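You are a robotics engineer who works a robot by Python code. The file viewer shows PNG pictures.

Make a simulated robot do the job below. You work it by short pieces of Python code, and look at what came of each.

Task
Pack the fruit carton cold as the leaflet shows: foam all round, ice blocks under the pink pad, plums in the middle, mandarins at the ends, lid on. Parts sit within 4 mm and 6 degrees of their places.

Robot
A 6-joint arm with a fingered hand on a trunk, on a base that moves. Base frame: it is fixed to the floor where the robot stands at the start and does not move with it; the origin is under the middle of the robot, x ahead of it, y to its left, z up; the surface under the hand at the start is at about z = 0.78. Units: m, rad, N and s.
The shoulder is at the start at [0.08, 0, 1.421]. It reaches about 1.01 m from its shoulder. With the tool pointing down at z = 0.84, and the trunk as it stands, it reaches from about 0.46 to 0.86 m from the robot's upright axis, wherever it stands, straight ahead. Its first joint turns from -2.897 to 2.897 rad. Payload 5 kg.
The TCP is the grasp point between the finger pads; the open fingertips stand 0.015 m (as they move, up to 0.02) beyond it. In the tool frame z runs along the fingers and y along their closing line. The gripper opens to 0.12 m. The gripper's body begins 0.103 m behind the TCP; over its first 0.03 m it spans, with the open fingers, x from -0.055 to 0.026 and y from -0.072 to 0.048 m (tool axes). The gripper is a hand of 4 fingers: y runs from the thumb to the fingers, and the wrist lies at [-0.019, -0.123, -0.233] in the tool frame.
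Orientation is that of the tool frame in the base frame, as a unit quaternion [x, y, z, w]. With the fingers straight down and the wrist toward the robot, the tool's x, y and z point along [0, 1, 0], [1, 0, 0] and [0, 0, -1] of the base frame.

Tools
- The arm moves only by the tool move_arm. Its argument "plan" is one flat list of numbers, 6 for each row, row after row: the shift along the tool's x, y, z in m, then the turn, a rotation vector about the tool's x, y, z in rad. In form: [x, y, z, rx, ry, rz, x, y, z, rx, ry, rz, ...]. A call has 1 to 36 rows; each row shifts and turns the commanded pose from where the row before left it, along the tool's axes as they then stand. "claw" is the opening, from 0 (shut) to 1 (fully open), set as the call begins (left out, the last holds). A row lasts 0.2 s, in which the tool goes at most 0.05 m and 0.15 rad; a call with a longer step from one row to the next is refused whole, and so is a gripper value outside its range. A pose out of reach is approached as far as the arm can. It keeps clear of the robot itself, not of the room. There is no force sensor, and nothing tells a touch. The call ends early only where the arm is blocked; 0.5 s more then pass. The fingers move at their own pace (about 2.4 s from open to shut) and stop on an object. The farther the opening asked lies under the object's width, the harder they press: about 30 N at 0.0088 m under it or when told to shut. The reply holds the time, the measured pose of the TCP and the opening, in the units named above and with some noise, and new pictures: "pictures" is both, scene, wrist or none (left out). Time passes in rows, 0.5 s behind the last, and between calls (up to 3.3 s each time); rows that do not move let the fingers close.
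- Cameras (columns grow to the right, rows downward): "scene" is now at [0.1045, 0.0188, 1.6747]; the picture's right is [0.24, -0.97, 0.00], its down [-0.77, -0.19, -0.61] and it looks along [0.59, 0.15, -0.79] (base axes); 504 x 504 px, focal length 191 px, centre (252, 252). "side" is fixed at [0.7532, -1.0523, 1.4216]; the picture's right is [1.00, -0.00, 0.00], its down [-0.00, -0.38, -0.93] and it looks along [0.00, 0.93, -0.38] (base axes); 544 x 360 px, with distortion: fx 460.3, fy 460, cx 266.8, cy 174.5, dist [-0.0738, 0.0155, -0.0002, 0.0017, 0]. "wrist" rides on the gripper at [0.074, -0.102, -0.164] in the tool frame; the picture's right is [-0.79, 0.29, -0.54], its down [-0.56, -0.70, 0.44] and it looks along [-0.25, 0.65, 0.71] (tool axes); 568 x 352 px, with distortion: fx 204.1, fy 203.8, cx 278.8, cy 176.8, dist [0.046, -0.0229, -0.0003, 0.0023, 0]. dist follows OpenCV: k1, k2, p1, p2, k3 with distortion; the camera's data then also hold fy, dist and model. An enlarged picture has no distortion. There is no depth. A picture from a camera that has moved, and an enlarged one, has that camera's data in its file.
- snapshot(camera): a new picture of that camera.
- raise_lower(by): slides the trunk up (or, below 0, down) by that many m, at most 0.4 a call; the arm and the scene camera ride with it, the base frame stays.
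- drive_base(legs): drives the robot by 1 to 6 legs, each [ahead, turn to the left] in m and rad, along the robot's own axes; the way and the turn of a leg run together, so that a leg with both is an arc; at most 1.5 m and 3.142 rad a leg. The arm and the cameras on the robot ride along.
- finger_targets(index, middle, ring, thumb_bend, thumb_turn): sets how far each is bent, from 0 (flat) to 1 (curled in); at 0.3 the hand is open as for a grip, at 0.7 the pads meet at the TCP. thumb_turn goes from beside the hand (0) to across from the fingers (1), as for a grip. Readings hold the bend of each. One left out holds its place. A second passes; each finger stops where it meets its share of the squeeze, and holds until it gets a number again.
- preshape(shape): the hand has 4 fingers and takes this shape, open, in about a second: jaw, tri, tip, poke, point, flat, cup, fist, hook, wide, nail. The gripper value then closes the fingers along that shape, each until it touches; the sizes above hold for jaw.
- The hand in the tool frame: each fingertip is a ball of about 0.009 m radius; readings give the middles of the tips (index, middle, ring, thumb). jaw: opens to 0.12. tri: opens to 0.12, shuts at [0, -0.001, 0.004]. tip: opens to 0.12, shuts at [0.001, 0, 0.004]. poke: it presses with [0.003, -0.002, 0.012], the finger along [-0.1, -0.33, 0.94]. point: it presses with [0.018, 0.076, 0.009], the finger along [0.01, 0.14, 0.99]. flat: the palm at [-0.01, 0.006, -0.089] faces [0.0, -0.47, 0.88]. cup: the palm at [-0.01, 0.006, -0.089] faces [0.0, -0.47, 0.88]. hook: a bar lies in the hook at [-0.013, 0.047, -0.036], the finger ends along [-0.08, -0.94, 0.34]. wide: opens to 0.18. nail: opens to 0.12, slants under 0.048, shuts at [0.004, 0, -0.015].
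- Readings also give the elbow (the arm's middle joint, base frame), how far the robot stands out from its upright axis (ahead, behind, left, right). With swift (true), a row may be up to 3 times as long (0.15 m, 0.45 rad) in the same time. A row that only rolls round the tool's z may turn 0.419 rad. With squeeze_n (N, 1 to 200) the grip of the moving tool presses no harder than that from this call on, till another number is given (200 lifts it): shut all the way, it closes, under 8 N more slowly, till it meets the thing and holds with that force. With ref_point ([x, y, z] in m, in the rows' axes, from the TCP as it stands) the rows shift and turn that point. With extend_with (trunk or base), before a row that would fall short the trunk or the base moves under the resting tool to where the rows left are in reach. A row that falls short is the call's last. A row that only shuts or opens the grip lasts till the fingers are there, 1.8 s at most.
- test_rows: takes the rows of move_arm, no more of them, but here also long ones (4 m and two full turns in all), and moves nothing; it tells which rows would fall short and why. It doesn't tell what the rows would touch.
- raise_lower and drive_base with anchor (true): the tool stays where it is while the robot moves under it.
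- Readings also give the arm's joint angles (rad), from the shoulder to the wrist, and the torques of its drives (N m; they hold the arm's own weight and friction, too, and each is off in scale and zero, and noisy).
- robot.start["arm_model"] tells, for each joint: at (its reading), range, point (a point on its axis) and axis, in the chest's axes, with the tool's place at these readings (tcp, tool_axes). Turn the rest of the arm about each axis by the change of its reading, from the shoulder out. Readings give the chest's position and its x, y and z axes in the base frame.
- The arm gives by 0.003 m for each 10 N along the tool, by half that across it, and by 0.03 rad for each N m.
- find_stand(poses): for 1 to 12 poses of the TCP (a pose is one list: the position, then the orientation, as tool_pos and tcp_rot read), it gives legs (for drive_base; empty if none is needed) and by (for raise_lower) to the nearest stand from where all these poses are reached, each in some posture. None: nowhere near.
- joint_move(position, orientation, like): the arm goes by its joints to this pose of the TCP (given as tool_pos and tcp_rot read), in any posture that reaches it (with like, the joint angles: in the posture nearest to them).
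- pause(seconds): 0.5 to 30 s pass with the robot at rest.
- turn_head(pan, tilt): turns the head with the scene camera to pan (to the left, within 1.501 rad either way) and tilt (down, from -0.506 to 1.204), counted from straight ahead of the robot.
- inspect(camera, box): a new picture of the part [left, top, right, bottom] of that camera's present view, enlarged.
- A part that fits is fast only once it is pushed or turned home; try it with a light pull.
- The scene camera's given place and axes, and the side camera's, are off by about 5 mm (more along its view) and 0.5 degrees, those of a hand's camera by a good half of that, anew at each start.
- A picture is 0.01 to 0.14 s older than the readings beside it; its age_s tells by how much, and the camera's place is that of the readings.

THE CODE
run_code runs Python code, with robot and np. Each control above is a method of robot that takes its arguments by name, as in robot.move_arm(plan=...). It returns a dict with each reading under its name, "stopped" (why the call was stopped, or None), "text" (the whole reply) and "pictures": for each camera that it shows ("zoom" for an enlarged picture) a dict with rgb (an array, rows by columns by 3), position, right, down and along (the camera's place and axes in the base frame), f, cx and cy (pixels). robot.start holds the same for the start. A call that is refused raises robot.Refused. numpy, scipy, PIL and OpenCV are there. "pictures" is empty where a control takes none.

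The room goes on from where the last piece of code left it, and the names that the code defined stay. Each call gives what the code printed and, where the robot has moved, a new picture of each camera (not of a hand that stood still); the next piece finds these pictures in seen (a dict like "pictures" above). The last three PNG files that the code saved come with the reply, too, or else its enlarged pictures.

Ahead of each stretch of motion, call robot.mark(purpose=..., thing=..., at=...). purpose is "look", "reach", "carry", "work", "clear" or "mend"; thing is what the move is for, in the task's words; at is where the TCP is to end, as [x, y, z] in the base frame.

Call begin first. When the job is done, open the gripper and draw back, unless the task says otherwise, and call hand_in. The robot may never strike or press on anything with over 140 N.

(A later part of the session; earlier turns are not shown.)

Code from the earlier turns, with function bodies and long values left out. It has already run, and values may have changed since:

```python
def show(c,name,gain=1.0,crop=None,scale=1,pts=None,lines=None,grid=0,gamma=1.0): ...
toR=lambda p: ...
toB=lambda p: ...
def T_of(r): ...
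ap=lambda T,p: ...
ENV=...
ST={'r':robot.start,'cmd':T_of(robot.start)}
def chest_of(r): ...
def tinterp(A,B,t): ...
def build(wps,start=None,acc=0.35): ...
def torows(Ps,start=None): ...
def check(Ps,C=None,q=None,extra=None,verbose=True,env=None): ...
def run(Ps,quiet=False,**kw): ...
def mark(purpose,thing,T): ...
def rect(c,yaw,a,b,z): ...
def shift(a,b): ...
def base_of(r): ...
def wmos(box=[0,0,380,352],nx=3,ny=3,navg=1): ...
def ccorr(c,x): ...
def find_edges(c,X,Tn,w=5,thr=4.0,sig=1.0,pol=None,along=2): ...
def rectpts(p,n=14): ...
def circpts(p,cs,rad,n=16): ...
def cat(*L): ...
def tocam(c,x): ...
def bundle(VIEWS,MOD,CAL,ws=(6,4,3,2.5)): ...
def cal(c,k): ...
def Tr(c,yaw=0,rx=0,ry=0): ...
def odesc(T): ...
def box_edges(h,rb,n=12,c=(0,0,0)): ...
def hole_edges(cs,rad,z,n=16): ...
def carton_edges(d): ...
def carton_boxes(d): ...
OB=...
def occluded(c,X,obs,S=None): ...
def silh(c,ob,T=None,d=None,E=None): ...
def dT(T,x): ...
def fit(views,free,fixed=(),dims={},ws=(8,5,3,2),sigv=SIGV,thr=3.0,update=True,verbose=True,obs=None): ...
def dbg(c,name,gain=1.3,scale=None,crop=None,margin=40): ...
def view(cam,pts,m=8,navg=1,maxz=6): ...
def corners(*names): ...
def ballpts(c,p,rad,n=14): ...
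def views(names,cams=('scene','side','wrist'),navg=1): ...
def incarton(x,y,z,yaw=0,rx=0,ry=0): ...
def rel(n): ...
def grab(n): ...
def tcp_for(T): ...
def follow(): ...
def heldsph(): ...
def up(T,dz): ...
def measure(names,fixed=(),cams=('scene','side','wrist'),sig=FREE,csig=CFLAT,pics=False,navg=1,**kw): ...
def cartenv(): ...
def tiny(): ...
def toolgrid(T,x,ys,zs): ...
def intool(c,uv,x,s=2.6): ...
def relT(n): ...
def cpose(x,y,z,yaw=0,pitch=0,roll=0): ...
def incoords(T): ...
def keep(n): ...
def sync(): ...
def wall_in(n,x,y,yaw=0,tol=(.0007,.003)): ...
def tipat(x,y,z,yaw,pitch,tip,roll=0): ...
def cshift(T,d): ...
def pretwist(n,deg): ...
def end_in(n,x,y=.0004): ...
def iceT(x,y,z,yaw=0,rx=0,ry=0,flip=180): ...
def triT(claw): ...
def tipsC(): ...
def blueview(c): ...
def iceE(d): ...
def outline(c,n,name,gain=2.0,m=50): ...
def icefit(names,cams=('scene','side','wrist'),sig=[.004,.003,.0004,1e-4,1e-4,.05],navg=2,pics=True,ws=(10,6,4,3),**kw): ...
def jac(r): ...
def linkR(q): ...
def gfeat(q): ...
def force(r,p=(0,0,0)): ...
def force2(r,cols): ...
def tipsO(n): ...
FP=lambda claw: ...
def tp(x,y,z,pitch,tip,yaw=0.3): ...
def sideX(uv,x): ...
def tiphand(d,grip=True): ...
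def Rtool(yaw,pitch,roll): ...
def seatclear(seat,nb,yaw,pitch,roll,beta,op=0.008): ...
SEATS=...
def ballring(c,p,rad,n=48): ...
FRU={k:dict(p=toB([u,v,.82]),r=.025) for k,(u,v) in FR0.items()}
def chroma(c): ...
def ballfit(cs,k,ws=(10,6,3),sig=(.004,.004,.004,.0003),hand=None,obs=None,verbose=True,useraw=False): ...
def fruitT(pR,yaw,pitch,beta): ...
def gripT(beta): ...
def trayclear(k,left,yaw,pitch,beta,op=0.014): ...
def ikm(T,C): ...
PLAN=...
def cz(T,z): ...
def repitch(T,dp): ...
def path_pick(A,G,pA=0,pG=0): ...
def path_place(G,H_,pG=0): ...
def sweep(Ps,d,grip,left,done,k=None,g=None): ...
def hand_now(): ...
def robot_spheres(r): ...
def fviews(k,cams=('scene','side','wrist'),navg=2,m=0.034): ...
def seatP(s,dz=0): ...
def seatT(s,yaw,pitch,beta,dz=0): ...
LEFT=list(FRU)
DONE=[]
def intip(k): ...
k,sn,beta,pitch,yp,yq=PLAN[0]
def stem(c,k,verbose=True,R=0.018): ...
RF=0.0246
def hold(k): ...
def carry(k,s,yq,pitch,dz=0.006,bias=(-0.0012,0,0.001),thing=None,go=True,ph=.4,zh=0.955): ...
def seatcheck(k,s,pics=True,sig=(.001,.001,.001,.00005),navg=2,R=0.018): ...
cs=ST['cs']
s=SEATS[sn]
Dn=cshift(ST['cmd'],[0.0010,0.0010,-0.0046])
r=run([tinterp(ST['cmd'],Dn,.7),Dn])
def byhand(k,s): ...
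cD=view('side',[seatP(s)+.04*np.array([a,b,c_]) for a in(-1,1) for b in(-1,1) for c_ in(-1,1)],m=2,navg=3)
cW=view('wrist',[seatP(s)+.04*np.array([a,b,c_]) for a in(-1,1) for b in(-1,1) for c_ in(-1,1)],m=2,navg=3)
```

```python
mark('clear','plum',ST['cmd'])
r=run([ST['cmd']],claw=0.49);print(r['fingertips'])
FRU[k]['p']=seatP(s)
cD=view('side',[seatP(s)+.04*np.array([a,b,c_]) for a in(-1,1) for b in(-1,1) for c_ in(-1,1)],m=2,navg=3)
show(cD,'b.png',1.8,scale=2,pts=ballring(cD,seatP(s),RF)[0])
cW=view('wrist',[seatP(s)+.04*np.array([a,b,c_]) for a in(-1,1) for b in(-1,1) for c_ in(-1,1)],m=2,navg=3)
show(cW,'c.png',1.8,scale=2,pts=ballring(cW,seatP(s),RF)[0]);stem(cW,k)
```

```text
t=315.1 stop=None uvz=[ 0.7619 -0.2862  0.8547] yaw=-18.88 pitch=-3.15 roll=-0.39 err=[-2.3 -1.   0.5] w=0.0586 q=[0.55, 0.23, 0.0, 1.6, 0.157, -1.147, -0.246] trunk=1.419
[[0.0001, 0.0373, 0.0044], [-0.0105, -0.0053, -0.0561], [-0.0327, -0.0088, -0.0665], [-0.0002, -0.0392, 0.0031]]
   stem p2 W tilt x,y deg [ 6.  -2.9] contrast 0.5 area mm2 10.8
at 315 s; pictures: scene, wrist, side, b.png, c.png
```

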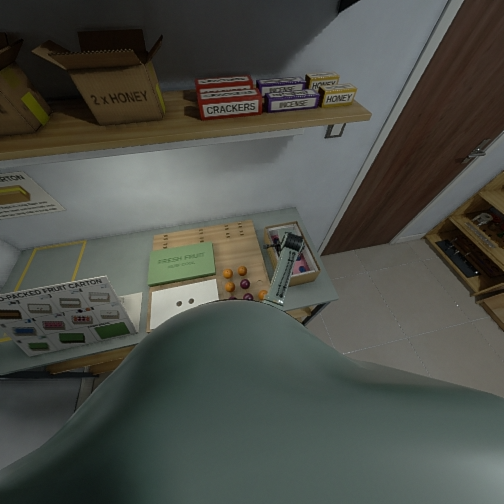

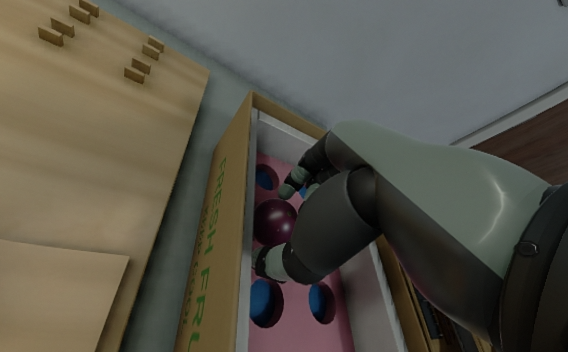

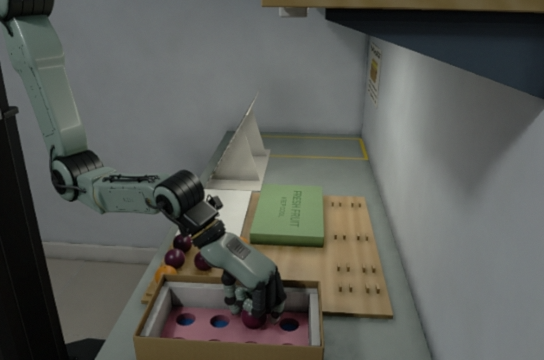

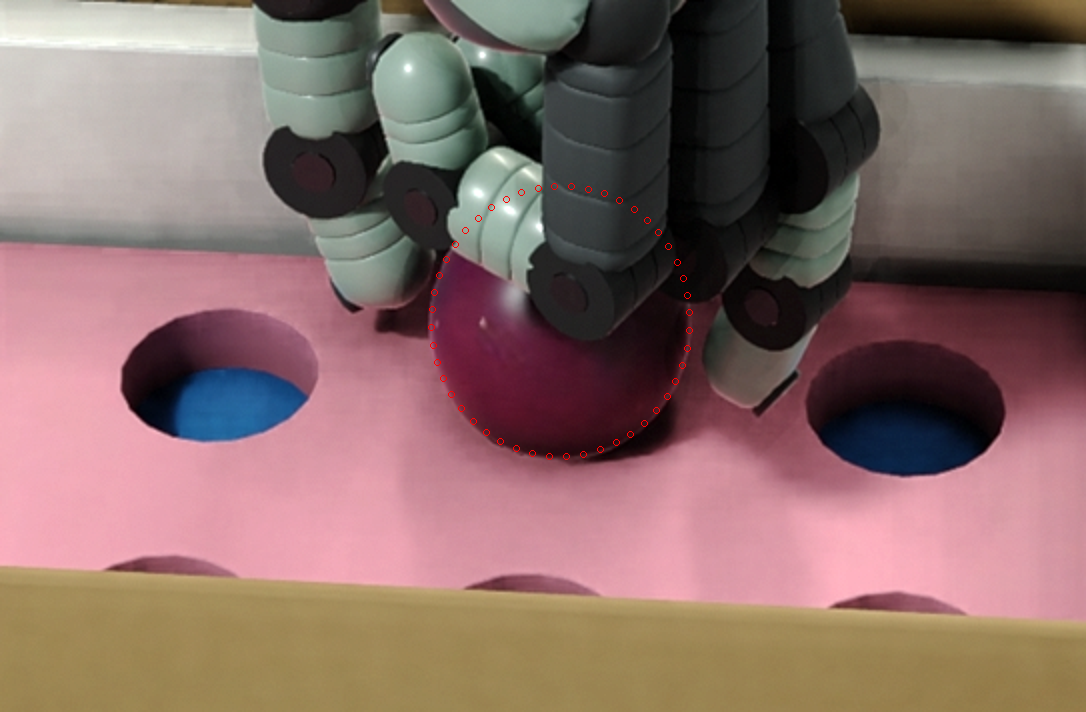

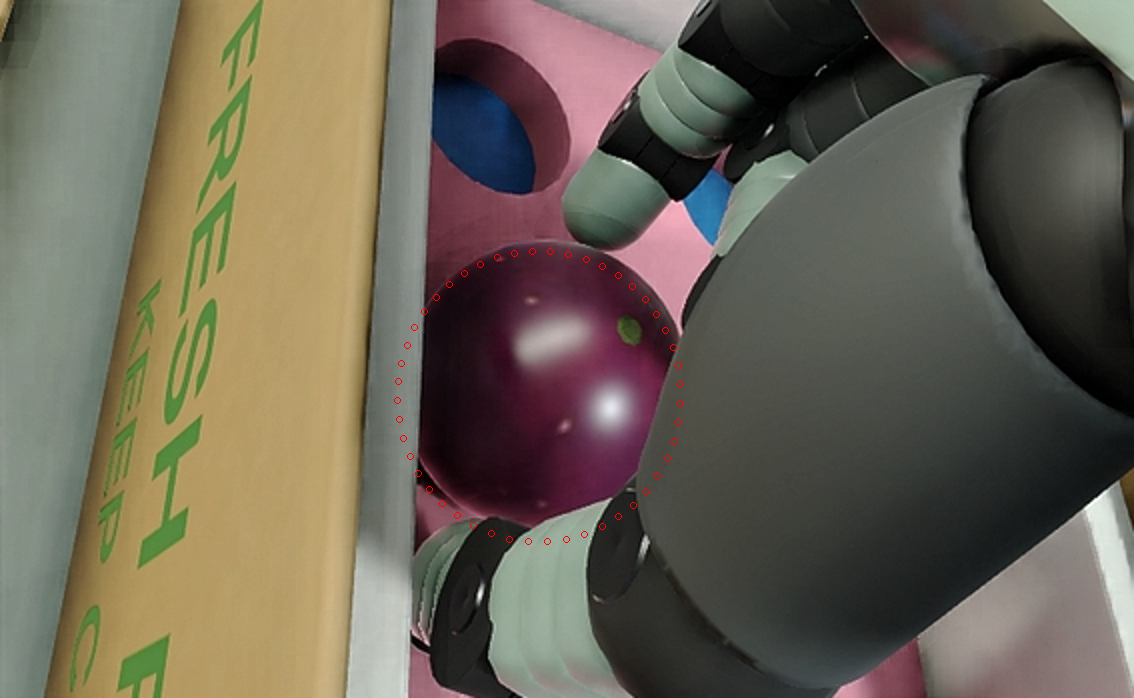

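```python
def seatP(s,dz=0): return ap(OB['pad']['T'],[s[0],s[1],0.0073+0.0168+dz])
ZS=0.0444+0.0073+0.0168
def gopick(k,yp,pitch,beta,pA=0,claw=None,pre=0,bias=(-0.0014,0.0006,0.0)):
    G=fruitT(toR(FRU[k]['p']),yp,pitch,beta);G[:3,3]-=toB(bias);A=ST['cmd']
    Ps=[A]*pre+path_pick(A,G,pA,pitch)
    check(Ps,env={'table':ENV['table']});sw=sweep([A]+Ps,0.0775,False,LEFT,DONE[:-1],k);print(sw)
    tx=robot.test_rows(plan=torows(Ps))['text'].split('\n')[0];print(tx)
    if 'every row' not in tx or min(list(sw.values())+[9])<1:return False
    mark('reach','plum' if k[0]=='p' else 'mandarin',G)
    r=run(Ps,**({} if claw is None else dict(claw=claw)))
    cs=fviews(k,('wrist',));p0=FRU[k]['p'].copy();ballfit(cs,k,sig=(.0008,.0008,.0004,.00005),ws=(6,4,2.5),useraw=True,verbose=False)
    print('   fruit in tips',intip(k),'moved',((FRU[k]['p']-p0)*1000).round(1),len(cs[0]['dbg'][1]));ST['cw']=cs[0];return True
def seated(k,s,cams=('scene','side'),pics=False):
    cs=fviews(k,cams,navg=3);ballfit(cs,k,sig=(.001,.001,.001,.0002),ws=(5,3,2),verbose=False,useraw=True)
    print('   seated',k,'- seat',(OB['carton']['T'][:3,:3].T@(FRU[k]['p']-seatP(s))*1000).round(1),[len(c['dbg'][1]) for c in cs])
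    for c in cs:stem(c,k,R=.012)
    if pics:
        for c,n in zip(cs,'ab'):dbg(c,n+'.png',1.8,margin=60)
for f in FRU.values():f['r']=0.0246
FRU[k]['p']=seatP(s);LEFT.remove(k);DONE.append(s);kp,sp,pA=k,s,pitch
k,sn,beta,pitch,yp,yq=PLAN[1];s=SEATS[sn]
if gopick(k,yp,pitch,beta,pA):
    seated(kp,sp,pics=True);dbg(ST['cw'],'c.png',1.5,margin=120)
```

```text
rows=14 ikerr=0.0000 elbow=[1.62,2.15] wrist=-1.66 j7=[-1.02,-0.23] sh=-0.13 {}
{'wall': 8.8, 'tray': 9.9}
every row is in reach
t=318.4 stop=None uvz=[ 0.6199 -0.0724  0.8289] yaw=32.52 pitch=-2.75 roll=-0.33 err=[-0.5 -2.  -0.5] w=0.0586 q=[0.478, -0.138, 0.0, 1.955, 0.597, -1.447, -1.019] trunk=1.419
   fruit in tips [ 3.6 -1.3  4.8] moved [-1.1  0.4 -0. ] 35
   seated p2 - seat [ 0.2 -1.1 -0.7] [46, 47]
   stem p2 S tilt x,y deg [ 0.6 -0.2] contrast 0.6 area mm2 12.6
   stem p2 D tilt x,y deg [ 0.7 -0.2] contrast 0.43 area mm2 13.8
at 318 s; pictures: scene, wrist, side, a.png, b.png, c.png
```

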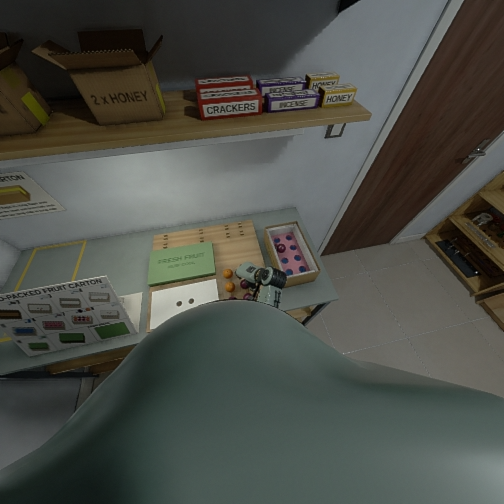

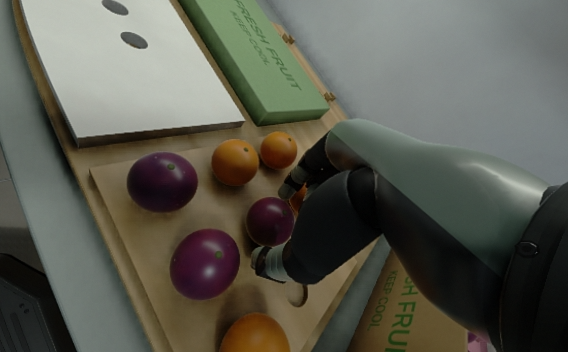

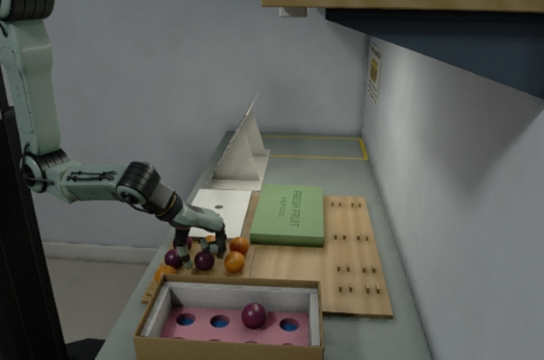

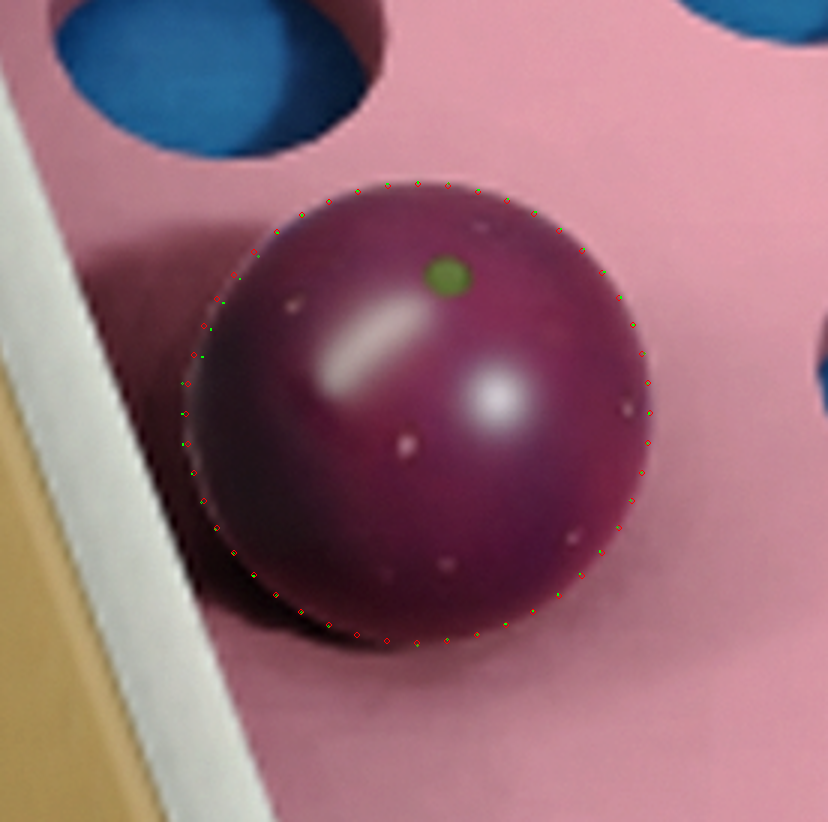

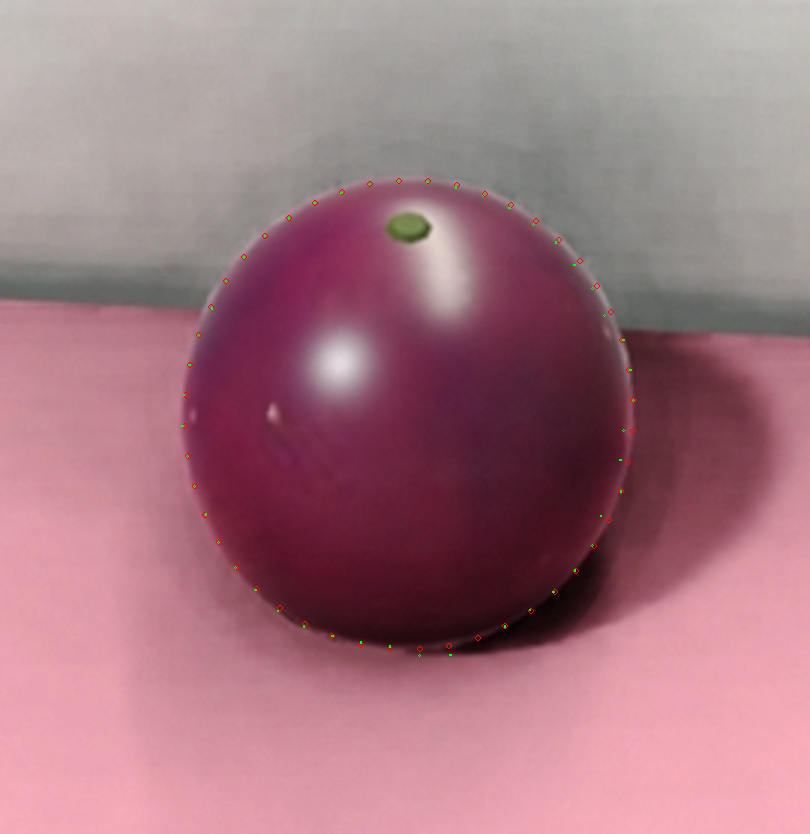

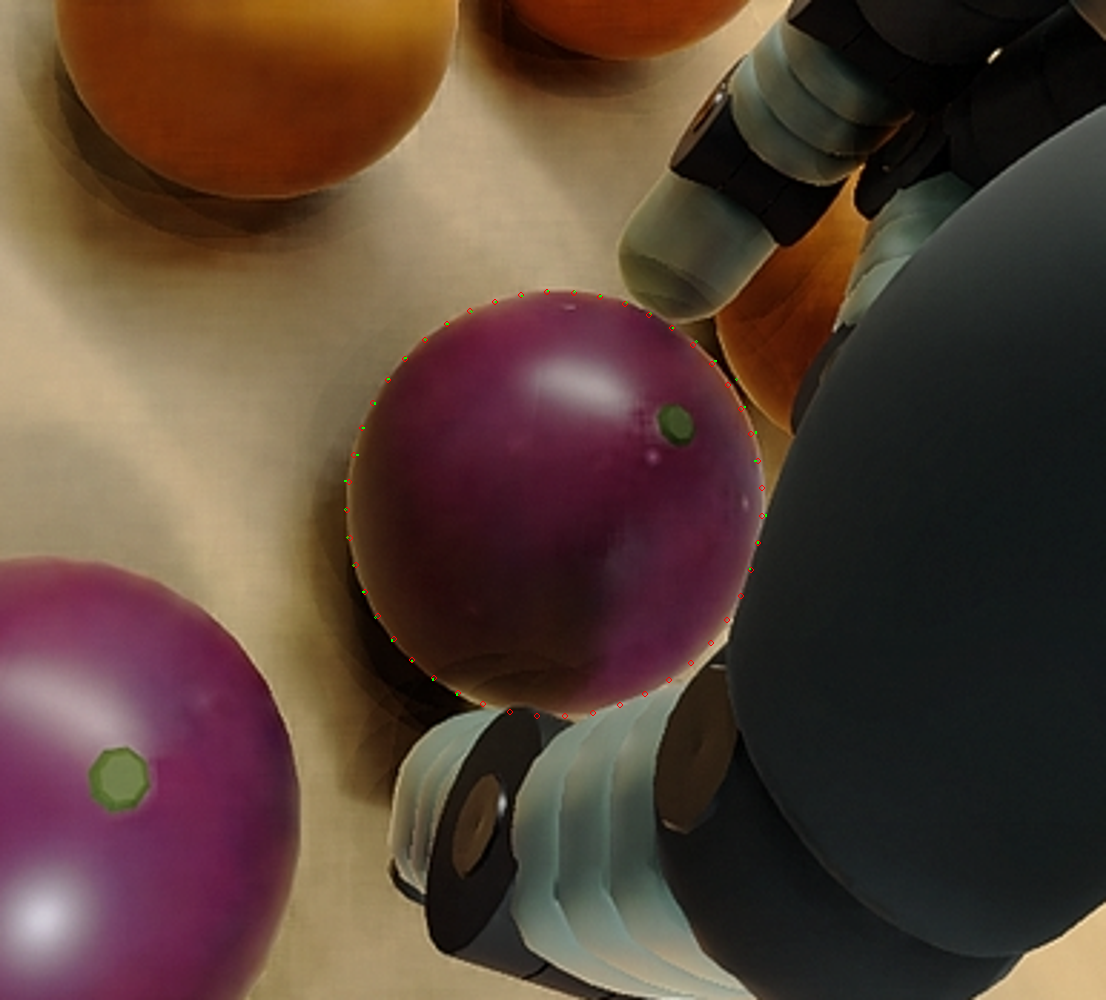

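```python
def seatP(s,dz=0): return ap(OB['pad']['T'],[s[0],s[1],0.0073+0.0162+dz])
def gripit(k,beta):
    want=33*np.sin(np.radians(beta));e=intip(k)-[0,0,want]
    if abs(e[0])>1.6 or abs(e[1])>2.2 or abs(e[2])>2.2:
        T=ST['cmd'].copy();T[:3,3]+=T[:3,:3]@(e/1000*0.85);run([T],quiet=True)
        cs=fviews(k,('wrist',));ballfit(cs,k,sig=(.0008,.0008,.0004,.00005),ws=(6,4,2.5),useraw=True,verbose=False);print('   centred',intip(k))
    r=run([ST['cmd']],claw=0.25,squeeze_n=8)
    cs=fviews(k,('wrist',));ballfit(cs,k,sig=(.001,.001,.0004,.00005),ws=(6,4,2.5),useraw=True,verbose=False);print('   held',intip(k),r['fingertips'][0],r['fingertips'][3]);stem(cs[0],k);hold(k);ST['cw']=cs[0]
    return 0.036<r['gripper_width']<0.05
def padfit():
    vs=views(['carton'],cams=('scene','side'),navg=2)
    B=np.array([np.r_[g['p'],g['r']+.001] for g in FRU.values()])
    for c in vs:c['S']=np.r_[c['S'],B]
    cs=fit(vs,{'pad':[.001,.001,.0002,.001,.001,.005],'carton':[.001,.001,.0002,1e-5,1e-5,.005]},ws=(4,3,2),verbose=False,sigv={'S':(.0004,.0006),'D':(1e-5,1e-5)});keep('pad');sync();cartenv()
    print('   carton',odesc(OB['carton']['T']),'pad',rel('pad'))
def overlay(k,s,dz=0):
    pts=[seatP(s)+.04*np.array([a,b,c_]) for a in(-1,1) for b in(-1,1) for c_ in(-1,1)];p=ap(T_of(ST['r']),ST['g'])
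    cD=view('side',pts,m=2,navg=2);cW=view('wrist',pts,m=2,navg=2)
    show(cD,'b.png',1.8,scale=1.5,pts=ballring(cD,p,RF)[0]);show(cW,'c.png',1.8,scale=1.5,pts=ballring(cW,p,RF)[0])
    FRU[k]['p']=p;stem(cW,k);print('   by hand - seat',byhand(k,s),force(ST['r'])[0])
padfit()
if gripit(k,beta) and carry(k,s,yq,pitch):overlay(k,s)
```

```text
carton c=[ 0.7306 -0.3211  0.7794] yaw=1.21 rx=0.00 ry=0.00 pad xyz(mm)=[-0.7 -1.5 44.4] yaw=0.22 rx=-0.05 ry=0.04
   centred [-0.6  1.3  3.9]
t=320.2 stop=None uvz=[ 0.6157 -0.0694  0.8277] yaw=32.93 pitch=-2.95 roll=-0.22 err=[-2.1 -1.  -1.4] w=0.041 q=[0.475, -0.145, 0.0, 1.96, 0.599, -1.45, -1.026] trunk=1.4189
   held [-0.7  0.9  3.5] [-0.0001, 0.0296, 0.005] [0.0006, -0.0325, 0.0028]
   stem p1 W tilt x,y deg [-1.1  0.8] contrast 0.59 area mm2 10.5
rows=15 ikerr=0.0000 elbow=[1.19,2.18] wrist=-1.75 j7=[-1.09,-0.84] sh=-0.14 {}
{'wall': 11.3, 'tray': 10.9, 'seat': 20.3}
every row is in reach
t=323.9 stop=None uvz=[ 0.7628 -0.3565  0.8613] yaw=16.00 pitch=-2.89 roll=-0.43 err=[-1.6 -1.   1.6] w=0.0414 q=[0.768, 0.501, 0.0, 1.208, 0.607, -1.358, -1.084] trunk=1.419
   stem p1 W tilt x,y deg [-6.5 -0.7] contrast 0.46 area mm2 10.3
   by hand - seat [-0.4 -1.1  6.6] [-0.3  0.2 -0.4]
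at 324 s; pictures: scene, wrist, side, b.png, c.png
```

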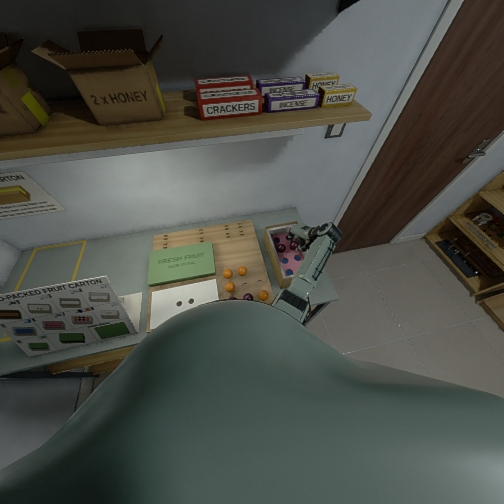

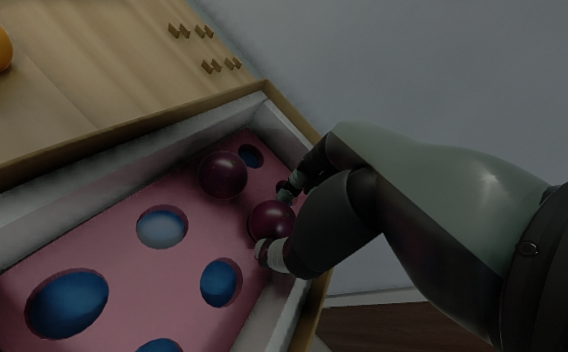

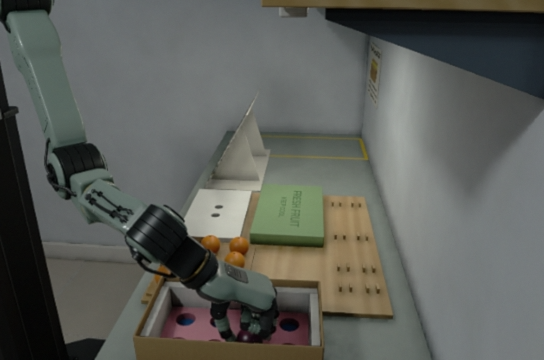

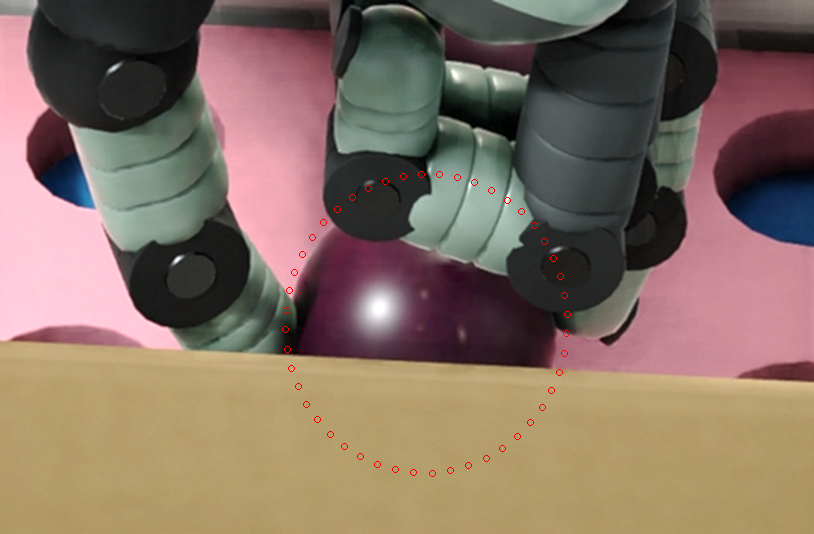

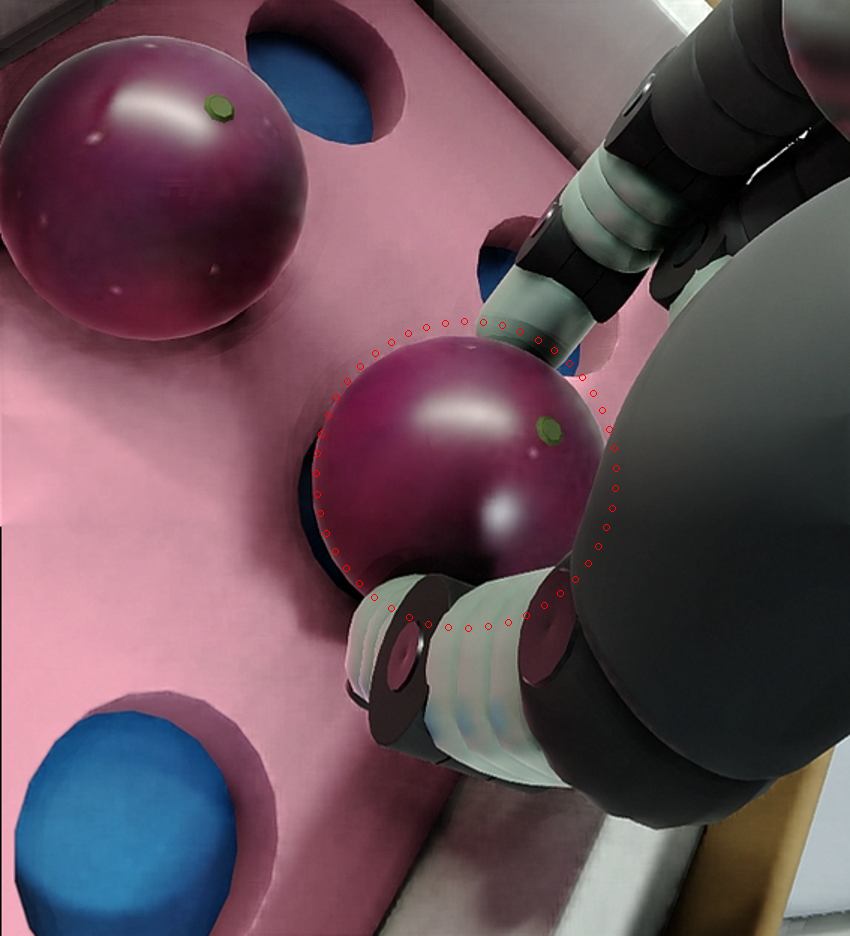

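```python
import inspect
k='p1';s=SEATS['P+-']
print(ST['r']['gripper_width'],ST['r']['fingertips'],ST['g'])
cs=fviews(k,('wrist','side','scene'),navg=3);ballfit(cs,k,sig=(.002,.002,.002,.00005),ws=(10,6,3),useraw=True)
print(intip(k),(OB['carton']['T'][:3,:3].T@(FRU[k]['p']-seatP(s))*1000).round(1))
for c,n in zip(cs,'abc'):dbg(c,n+'.png',1.8,margin=60)
```

```text
0.0414 [[-0.0006, 0.0294, 0.0053], [-0.0106, -0.0025, -0.0691], [-0.033, -0.0048, -0.0769], [-0.0002, -0.0318, 0.0025]] [-0.0005  0.0001  0.0074]
p1 room [ 0.7631 -0.3583  0.8509] carton [ 31.8 -37.9  71.5] r 24.62 sd [0.2 0.2 0.3 0. ] [(28, 0.22), (6, 0.36), (24, 0.96)]
[-1.4 -0.1  6.5] [-0.7 -2.5  3.6]
at 324 s; pictures: a.png, b.png, c.png
```

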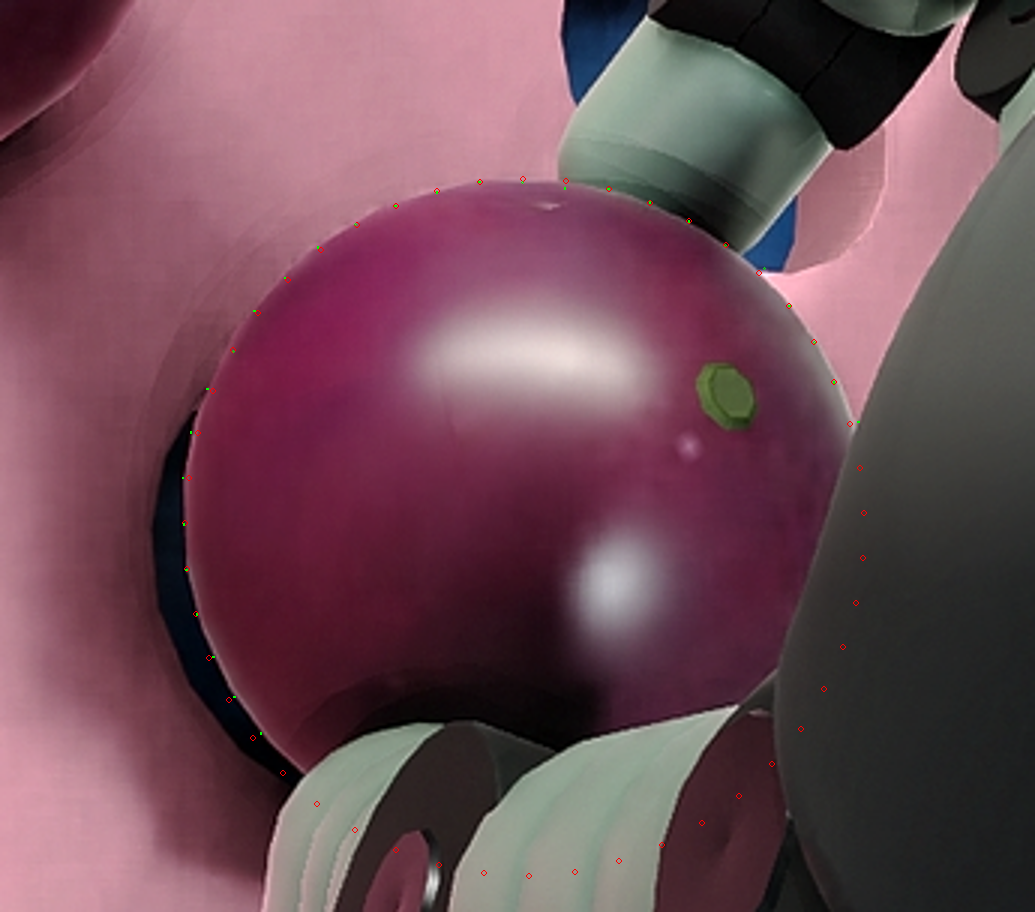

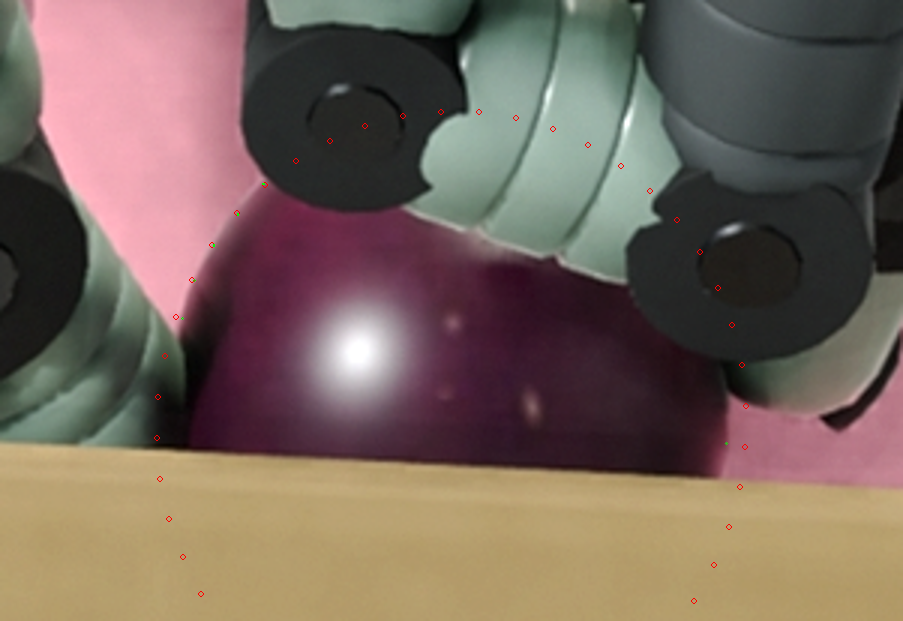

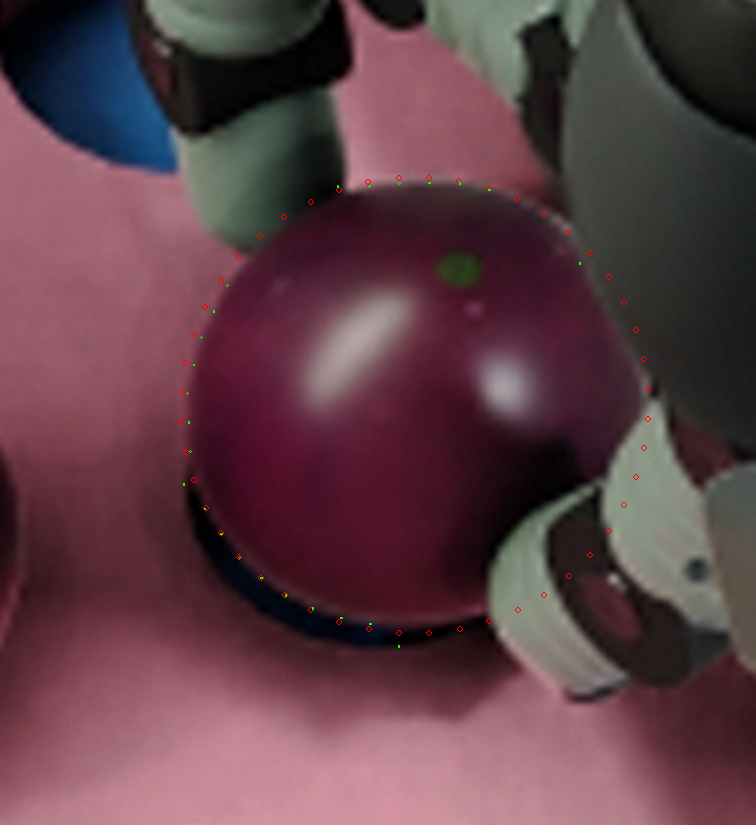

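```python
hold(k);Rc=OB['carton']['T'][:3,:3]
T=ST['cmd'].copy();T[:3,3]+=Rc@np.array([0.0007,0.0021,-0.0028])
mark('carry','plum',T)
r=run([T]);print(byhand(k,s),force(r)[0],r['gripper_width'])
FRU[k]['p']=ap(T_of(r),ST['g'])
cs=fviews(k,('wrist',),navg=2);ballfit(cs,k,sig=(.001,.001,.001,.00005),ws=(6,4,2.5),useraw=True);stem(cs[0],k)
print(intip(k),(Rc.T@(FRU[k]['p']-seatP(s))*1000).round(1));dbg(cs[0],'a.png',1.8,margin=60)
```

```text
t=324.4 stop=None uvz=[ 0.7634 -0.3536  0.8587] yaw=16.00 pitch=-2.89 roll=-0.43 err=[-1.6 -0.3  1.8] w=0.0414 q=[0.764, 0.497, 0.0, 1.204, 0.606, -1.349, -1.086] trunk=1.419
[-0.   0.4  1. ] [ 0.1 -0.1 -0. ] 0.0414
p1 room [ 0.7641 -0.3566  0.8484] carton [ 32.8 -36.2  69. ] r 24.61 sd [0.6 0.2 0.7 0. ] [(27, 0.37)]
   stem p1 W tilt x,y deg [0.  0.6] contrast 0.55 area mm2 10.3
[-2.6 -0.1  6.4] [ 0.3 -0.9  1.1]
at 324 s; pictures: scene, wrist, side, a.png
```

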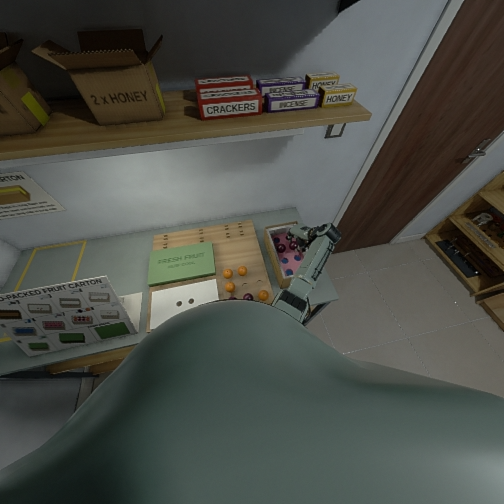

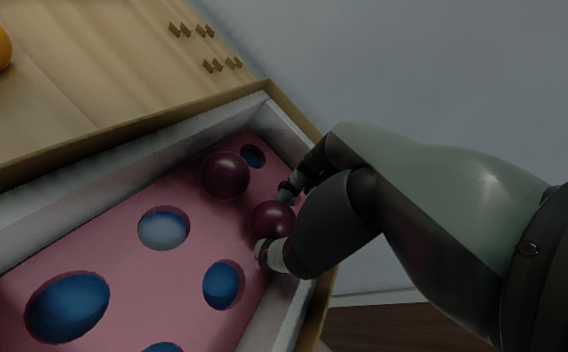

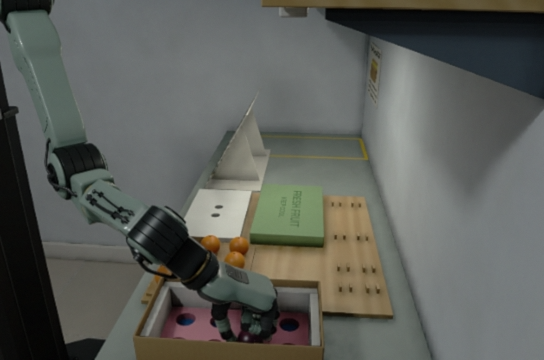

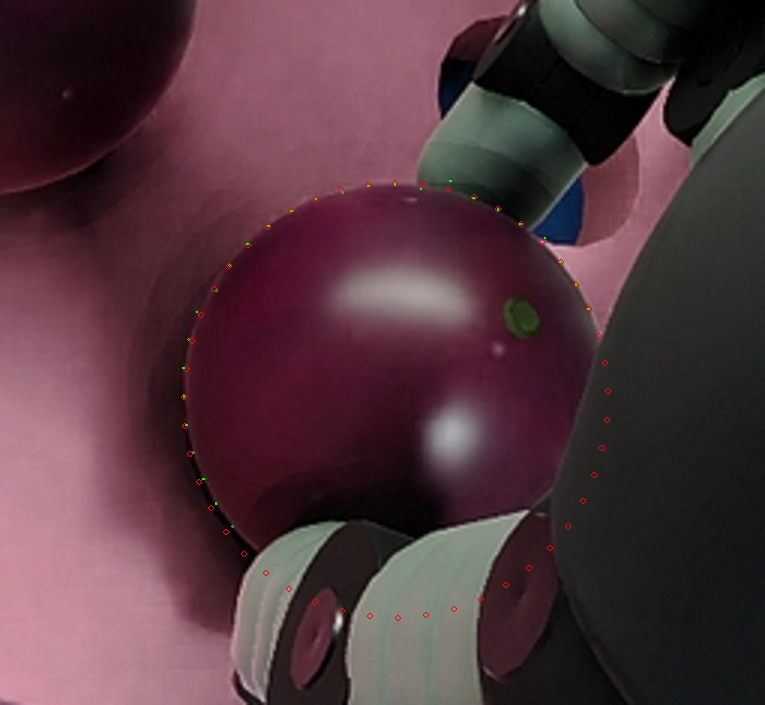

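```python
mark('clear','plum',ST['cmd'])
r=run([ST['cmd']],claw=0.49)
FRU[k]['p']=seatP(s);LEFT.remove(k);DONE.append(s)
cs=fviews(k,('wrist',),navg=2);ballfit(cs,k,sig=(.001,.001,.001,.00005),ws=(6,4,2.5),useraw=True);stem(cs[0],k)
print(r['gripper_width'],(Rc.T@(FRU[k]['p']-seatP(s))*1000).round(1))
kp,sp,pA=k,s,-3
k,sn,beta,pitch,yp,yq=PLAN[2];s=SEATS[sn]
if r['gripper_width']>0.055:
    ok=gopick(k,yp,pitch,beta,pA,claw=0.6)
    print(ok)
    if ok:
        seated(kp,sp);padfit();dbg(ST['cw'],'a.png',1.8,margin=60)
```

```text
t=326.1 stop=None uvz=[ 0.7634 -0.3536  0.8591] yaw=16.00 pitch=-3.05 roll=-0.44 err=[-1.6 -0.3  2.2] w=0.0584 q=[0.764, 0.497, 0.0, 1.204, 0.606, -1.351, -1.086] trunk=1.419
p1 room [ 0.764  -0.3563  0.848 ] carton [ 32.6 -35.9  68.6] r 24.61 sd [0.5 0.2 0.7 0. ] [(28, 0.19)]
   stem p1 W tilt x,y deg [ 2.  -1.2] contrast 0.56 area mm2 10.4
0.0584 [ 0.2 -0.5  0.7]
rows=15 ikerr=0.0000 elbow=[1.21,2.28] wrist=-1.71 j7=[-1.19,-0.93] sh=-0.33 {}
{'wall': 11.0, 'tray': 26.6}
would fall short: row 12, 13, 14, 15 (row 12: the arm would meet the robot's body; short by 0.015 m and 0.0 rad; the last pose is in reach with the trunk moved by -0.1 m; with extend_with the robot looks for a place from which the rows are in reach)
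False
at 326 s; pictures: scene, wrist, side, 2173_zoom.png, 2174_zoom.png
```

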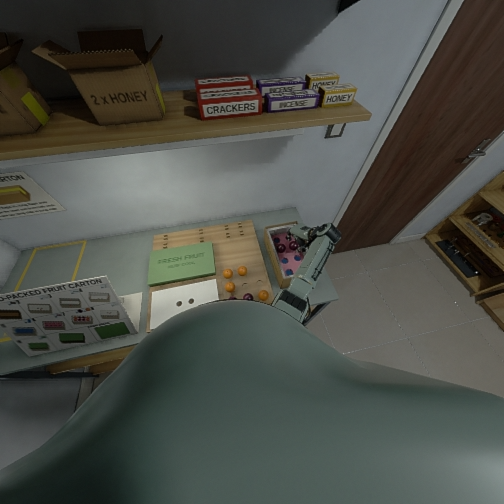

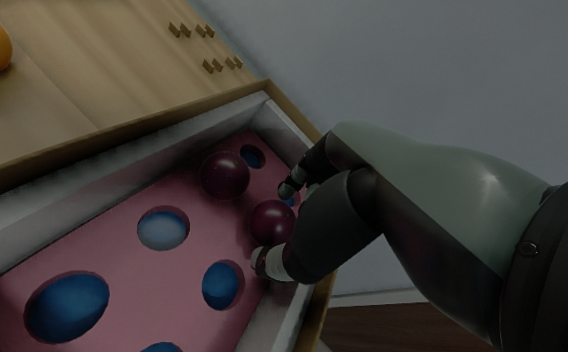

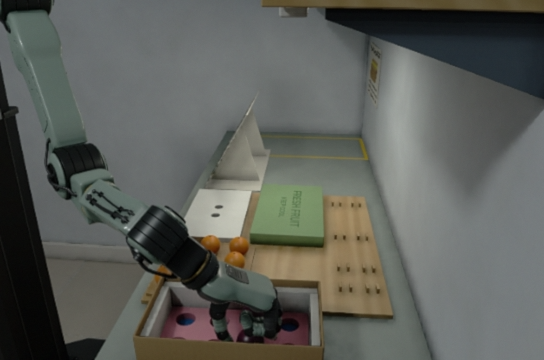

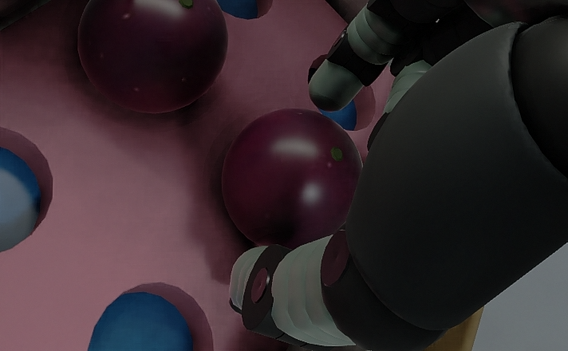

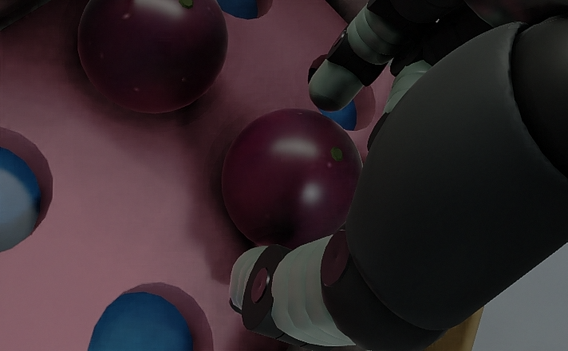

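```python
A=ST['cmd']
for kk,beta_,yps in (('p4',10,(30,)),('p3',10,(-38,)),('m4',12,(-20,))):
  for yp_ in yps:
    for pit in (-15,-8,-4,0,4,8):
        G=fruitT(toR(FRU[kk]['p']),yp_,pit,beta_)
        Ps=path_pick(A,G,-3,pit)
        print(kk,yp_,pit,robot.test_rows(plan=torows(Ps))['text'].split('\n')[0][:150])
```

```text
p4 30 -15 would fall short: row 12, 13, 14, 15 (row 12: the arm would meet the robot's body; short by 0.03 m and 0.0 rad; the last pose is in reach with the tru
p4 30 -8 would fall short: row 12, 13, 14, 15 (row 12: the arm would meet the robot's body; short by 0.018 m and 0.0 rad; the last pose is in reach with the tr
p4 30 -4 would fall short: row 13, 14, 15 (row 13: the arm would meet the robot's body; short by 0.022 m and 0.0 rad; the last pose is in reach with the trunk 
p4 30 0 would fall short: row 14, 15 (row 14: the arm would meet the robot's body; short by 0.004 m and 0.0 rad; the last pose is in reach with the trunk move
p4 30 4 every row is in reach
p4 30 8 every row is in reach
p3 -38 -15 would fall short: row 10, 11, 12, 13, 14, 15, 16, 17 (row 10: the arm would meet the robot's body; short by 0.037 m and 0.087 rad; no clear posture re
p3 -38 -8 would fall short: row 10, 11, 12, 13, 14, 15, 16, 17 (row 10: the arm would meet the robot's body; short by 0.011 m and 0.017 rad; no clear posture re
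p3 -38 -4 would fall short: row 11, 12, 13, 14, 15, 16, 17 (row 11: the arm would meet the robot's body; short by 0.03 m and 0.07 rad; no clear posture reaches 
p3 -38 0 would fall short: row 12, 13, 14, 15, 16, 17 (row 12: the arm would meet the robot's body; short by 0.037 m and 0.087 rad; the last pose is in reach w
p3 -38 4 would fall short: row 12, 13, 14, 15, 16, 17 (row 12: the arm would meet the robot's body; short by 0.017 m and 0.035 rad; the last pose is in reach w
p3 -38 8 would fall short: row 13, 14, 15, 16, 17 (row 13: the arm would meet the robot's body; short by 0.023 m and 0.052 rad; the last pose is in reach with 
m4 -20 -15 would fall short: row 9, 10, 11, 12, 13, 14 (row 9: the arm would meet the robot's body; short by 0.029 m and 0.07 rad; no clear posture reaches the l
m4 -20 -8 would fall short: row 9, 10, 11, 12, 13, 14 (row 9: the arm would meet the robot's body; short by 0.01 m and 0.017 rad; no clear posture reaches the l
m4 -20 -4 would fall short: row 10, 11, 12, 13, 14 (row 10: the arm would meet the robot's body; short by 0.032 m and 0.052 rad; no clear posture reaches the la
m4 -20 0 would fall short: row 10, 11, 12, 13, 14 (row 10: the arm would meet the robot's body; short by 0.018 m and 0.035 rad; the last pose is in reach with 
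m4 -20 4 would fall short: row 10, 11, 12, 13, 14 (row 10: the arm would meet the robot's body; short by 0.006 m and 0.017 rad; the last pose is in reach with 
m4 -20 8 would fall short: row 13, 14 (row 13: the arm would meet the robot's body; short by 0.005 m and 0.0 rad; the last pose is in reach with the trunk move
at 326 s; pictures: scene, wrist, side
```

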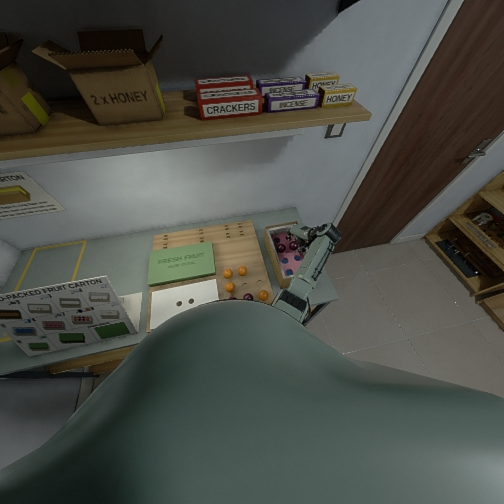

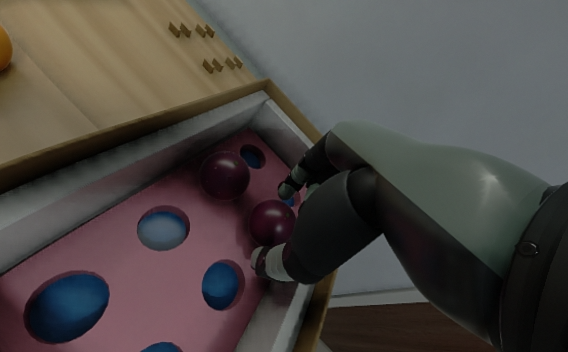

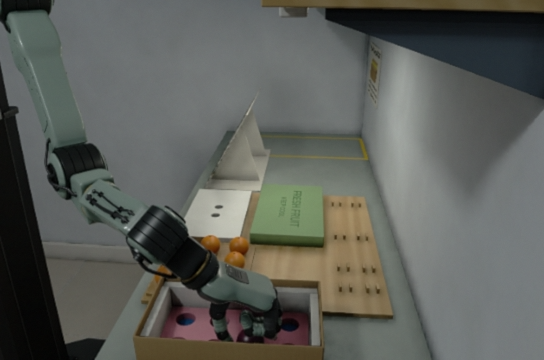

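```python
C=chest_of(ST['r']);print(C.round(4))
print({k_:toR(v['p']).round(4) for k_,v in FRU.items()})
```

```text
[[ 0.9941  0.1089  0.      0.151 ]
 [-0.1089  0.9941 -0.0001 -0.0221]
 [-0.0001  0.0001  1.      1.419 ]
 [ 0.      0.      0.      1.    ]]
{'m1': array([0.6895, 0.0016, 0.8203]), 'm2': array([ 0.6895, -0.07  ,  0.8203]), 'm3': array([0.6177, 0.0014, 0.8203]), 'm4': array([ 0.5463, -0.1428,  0.8203]), 'p1': array([ 0.764 , -0.3563,  0.848 ]), 'p2': array([ 0.7626, -0.288 ,  0.8472]), 'p3': array([0.5462, 0.001 , 0.8203]), 'p4': array([ 0.546 , -0.0706,  0.8203])}
at 326 s; pictures: none, as the robot has not moved
```

```python
def treach(Ps,du=0,dv=0,dz=0,full=False):
    """Ps as if the base had moved by du (ahead), dv (left) and the trunk by dz"""
    C=chest_of(ST['r']);d=-(C[:3,0]*du+C[:3,1]*dv+np.array([0,0,dz]));Q=[]
    for T in Ps:
        M=T.copy();M[:3,3]+=d;Q.append(M)
    if len(Q)>36:Q=[Q[i] for i in np.linspace(0,len(Q)-1,36).round().astype(int)]
    tx=robot.test_rows(plan=torows(Q))['text'].split('\n')[0]
    return 'ok' if 'every row' in tx else (tx if full else tx[18:95])
def path_carry(G,H_,pitch,ph=.4,zh=0.955):
    G2=cz(repitch(G,-ph*max(pitch,0)),0.94);H2=cz(repitch(H_,-ph*max(pitch,0)),zh)
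    return build([(up(G,0.04),0.015,0.025),(G2,0.035,0.046),(H2,0.035,0.046),(up(H_,0.035),0.015,0.03),(H_,0,0.015)],start=G)
for du in (-0.07,-0.10):
  for dz in (0,-0.06):
    print('du',du,'dz',dz)
    for (kk,sn_,b_,pit,yp_,yq_) in PLAN[2:]:
        G=fruitT(toR(FRU[kk]['p']),yp_,pit,b_);g_,_=gripT(b_)
        H_=cpose(0,0,0,yq_,pit);H_[:3,3]=seatP(SEATS[sn_])-H_[:3,:3]@g_
        print('  ',kk,sn_,treach([up(G,0.08)]+[G]+path_carry(G,H_,pit),du,0,dz))
```

```text
du -0.07 dz 0
   p4 P-+ ok
   p3 P-- ok
   m2 M++ row 13, 14, 15, 16 (row 13: the arm is stretched; short by 0.02 m and 0.0 rad
   m1 M-+ ok
   m3 M-- ok
   m4 M+- row 1, 2, 3, 4, 5, 6 (row 1: the arm would meet the robot's body; short by 0.
du -0.07 dz -0.06
   p4 P-+ ok
   p3 P-- ok
   m2 M++ row 16 (row 16: the arm is stretched; short by 0.009 m and 0.0 rad; the last 
   m1 M-+ ok
   m3 M-- row 9, 10, 11, 12, 13, 14 (row 9: joint 5 at its end (1 is at the shoulder); 
   m4 M+- row 1, 2, 3, 4, 5 (row 1: the arm would meet the robot's body; short by 0.007
du -0.1 dz 0
   p4 P-+ ok
   p3 P-- ok
   m2 M++ row 12, 13, 14, 15, 16 (row 12: the arm is stretched; short by 0.022 m and 0.
   m1 M-+ ok
   m3 M-- ok
   m4 M+- row 2, 3, 4, 5 (row 2: the arm would meet the robot's body; short by 0.077 m 
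du -0.1 dz -0.06
   p4 P-+ ok
   p3 P-- ok
   m2 M++ row 13, 14, 15, 16 (row 13: the arm is stretched; short by 0.027 m and 0.0 ra
   m1 M-+ ok
   m3 M-- ok
   m4 M+- row 2, 3 (row 2: the arm would meet the robot's body; short by 0.025 m and 0.
at 326 s; pictures: scene, wrist, side
```

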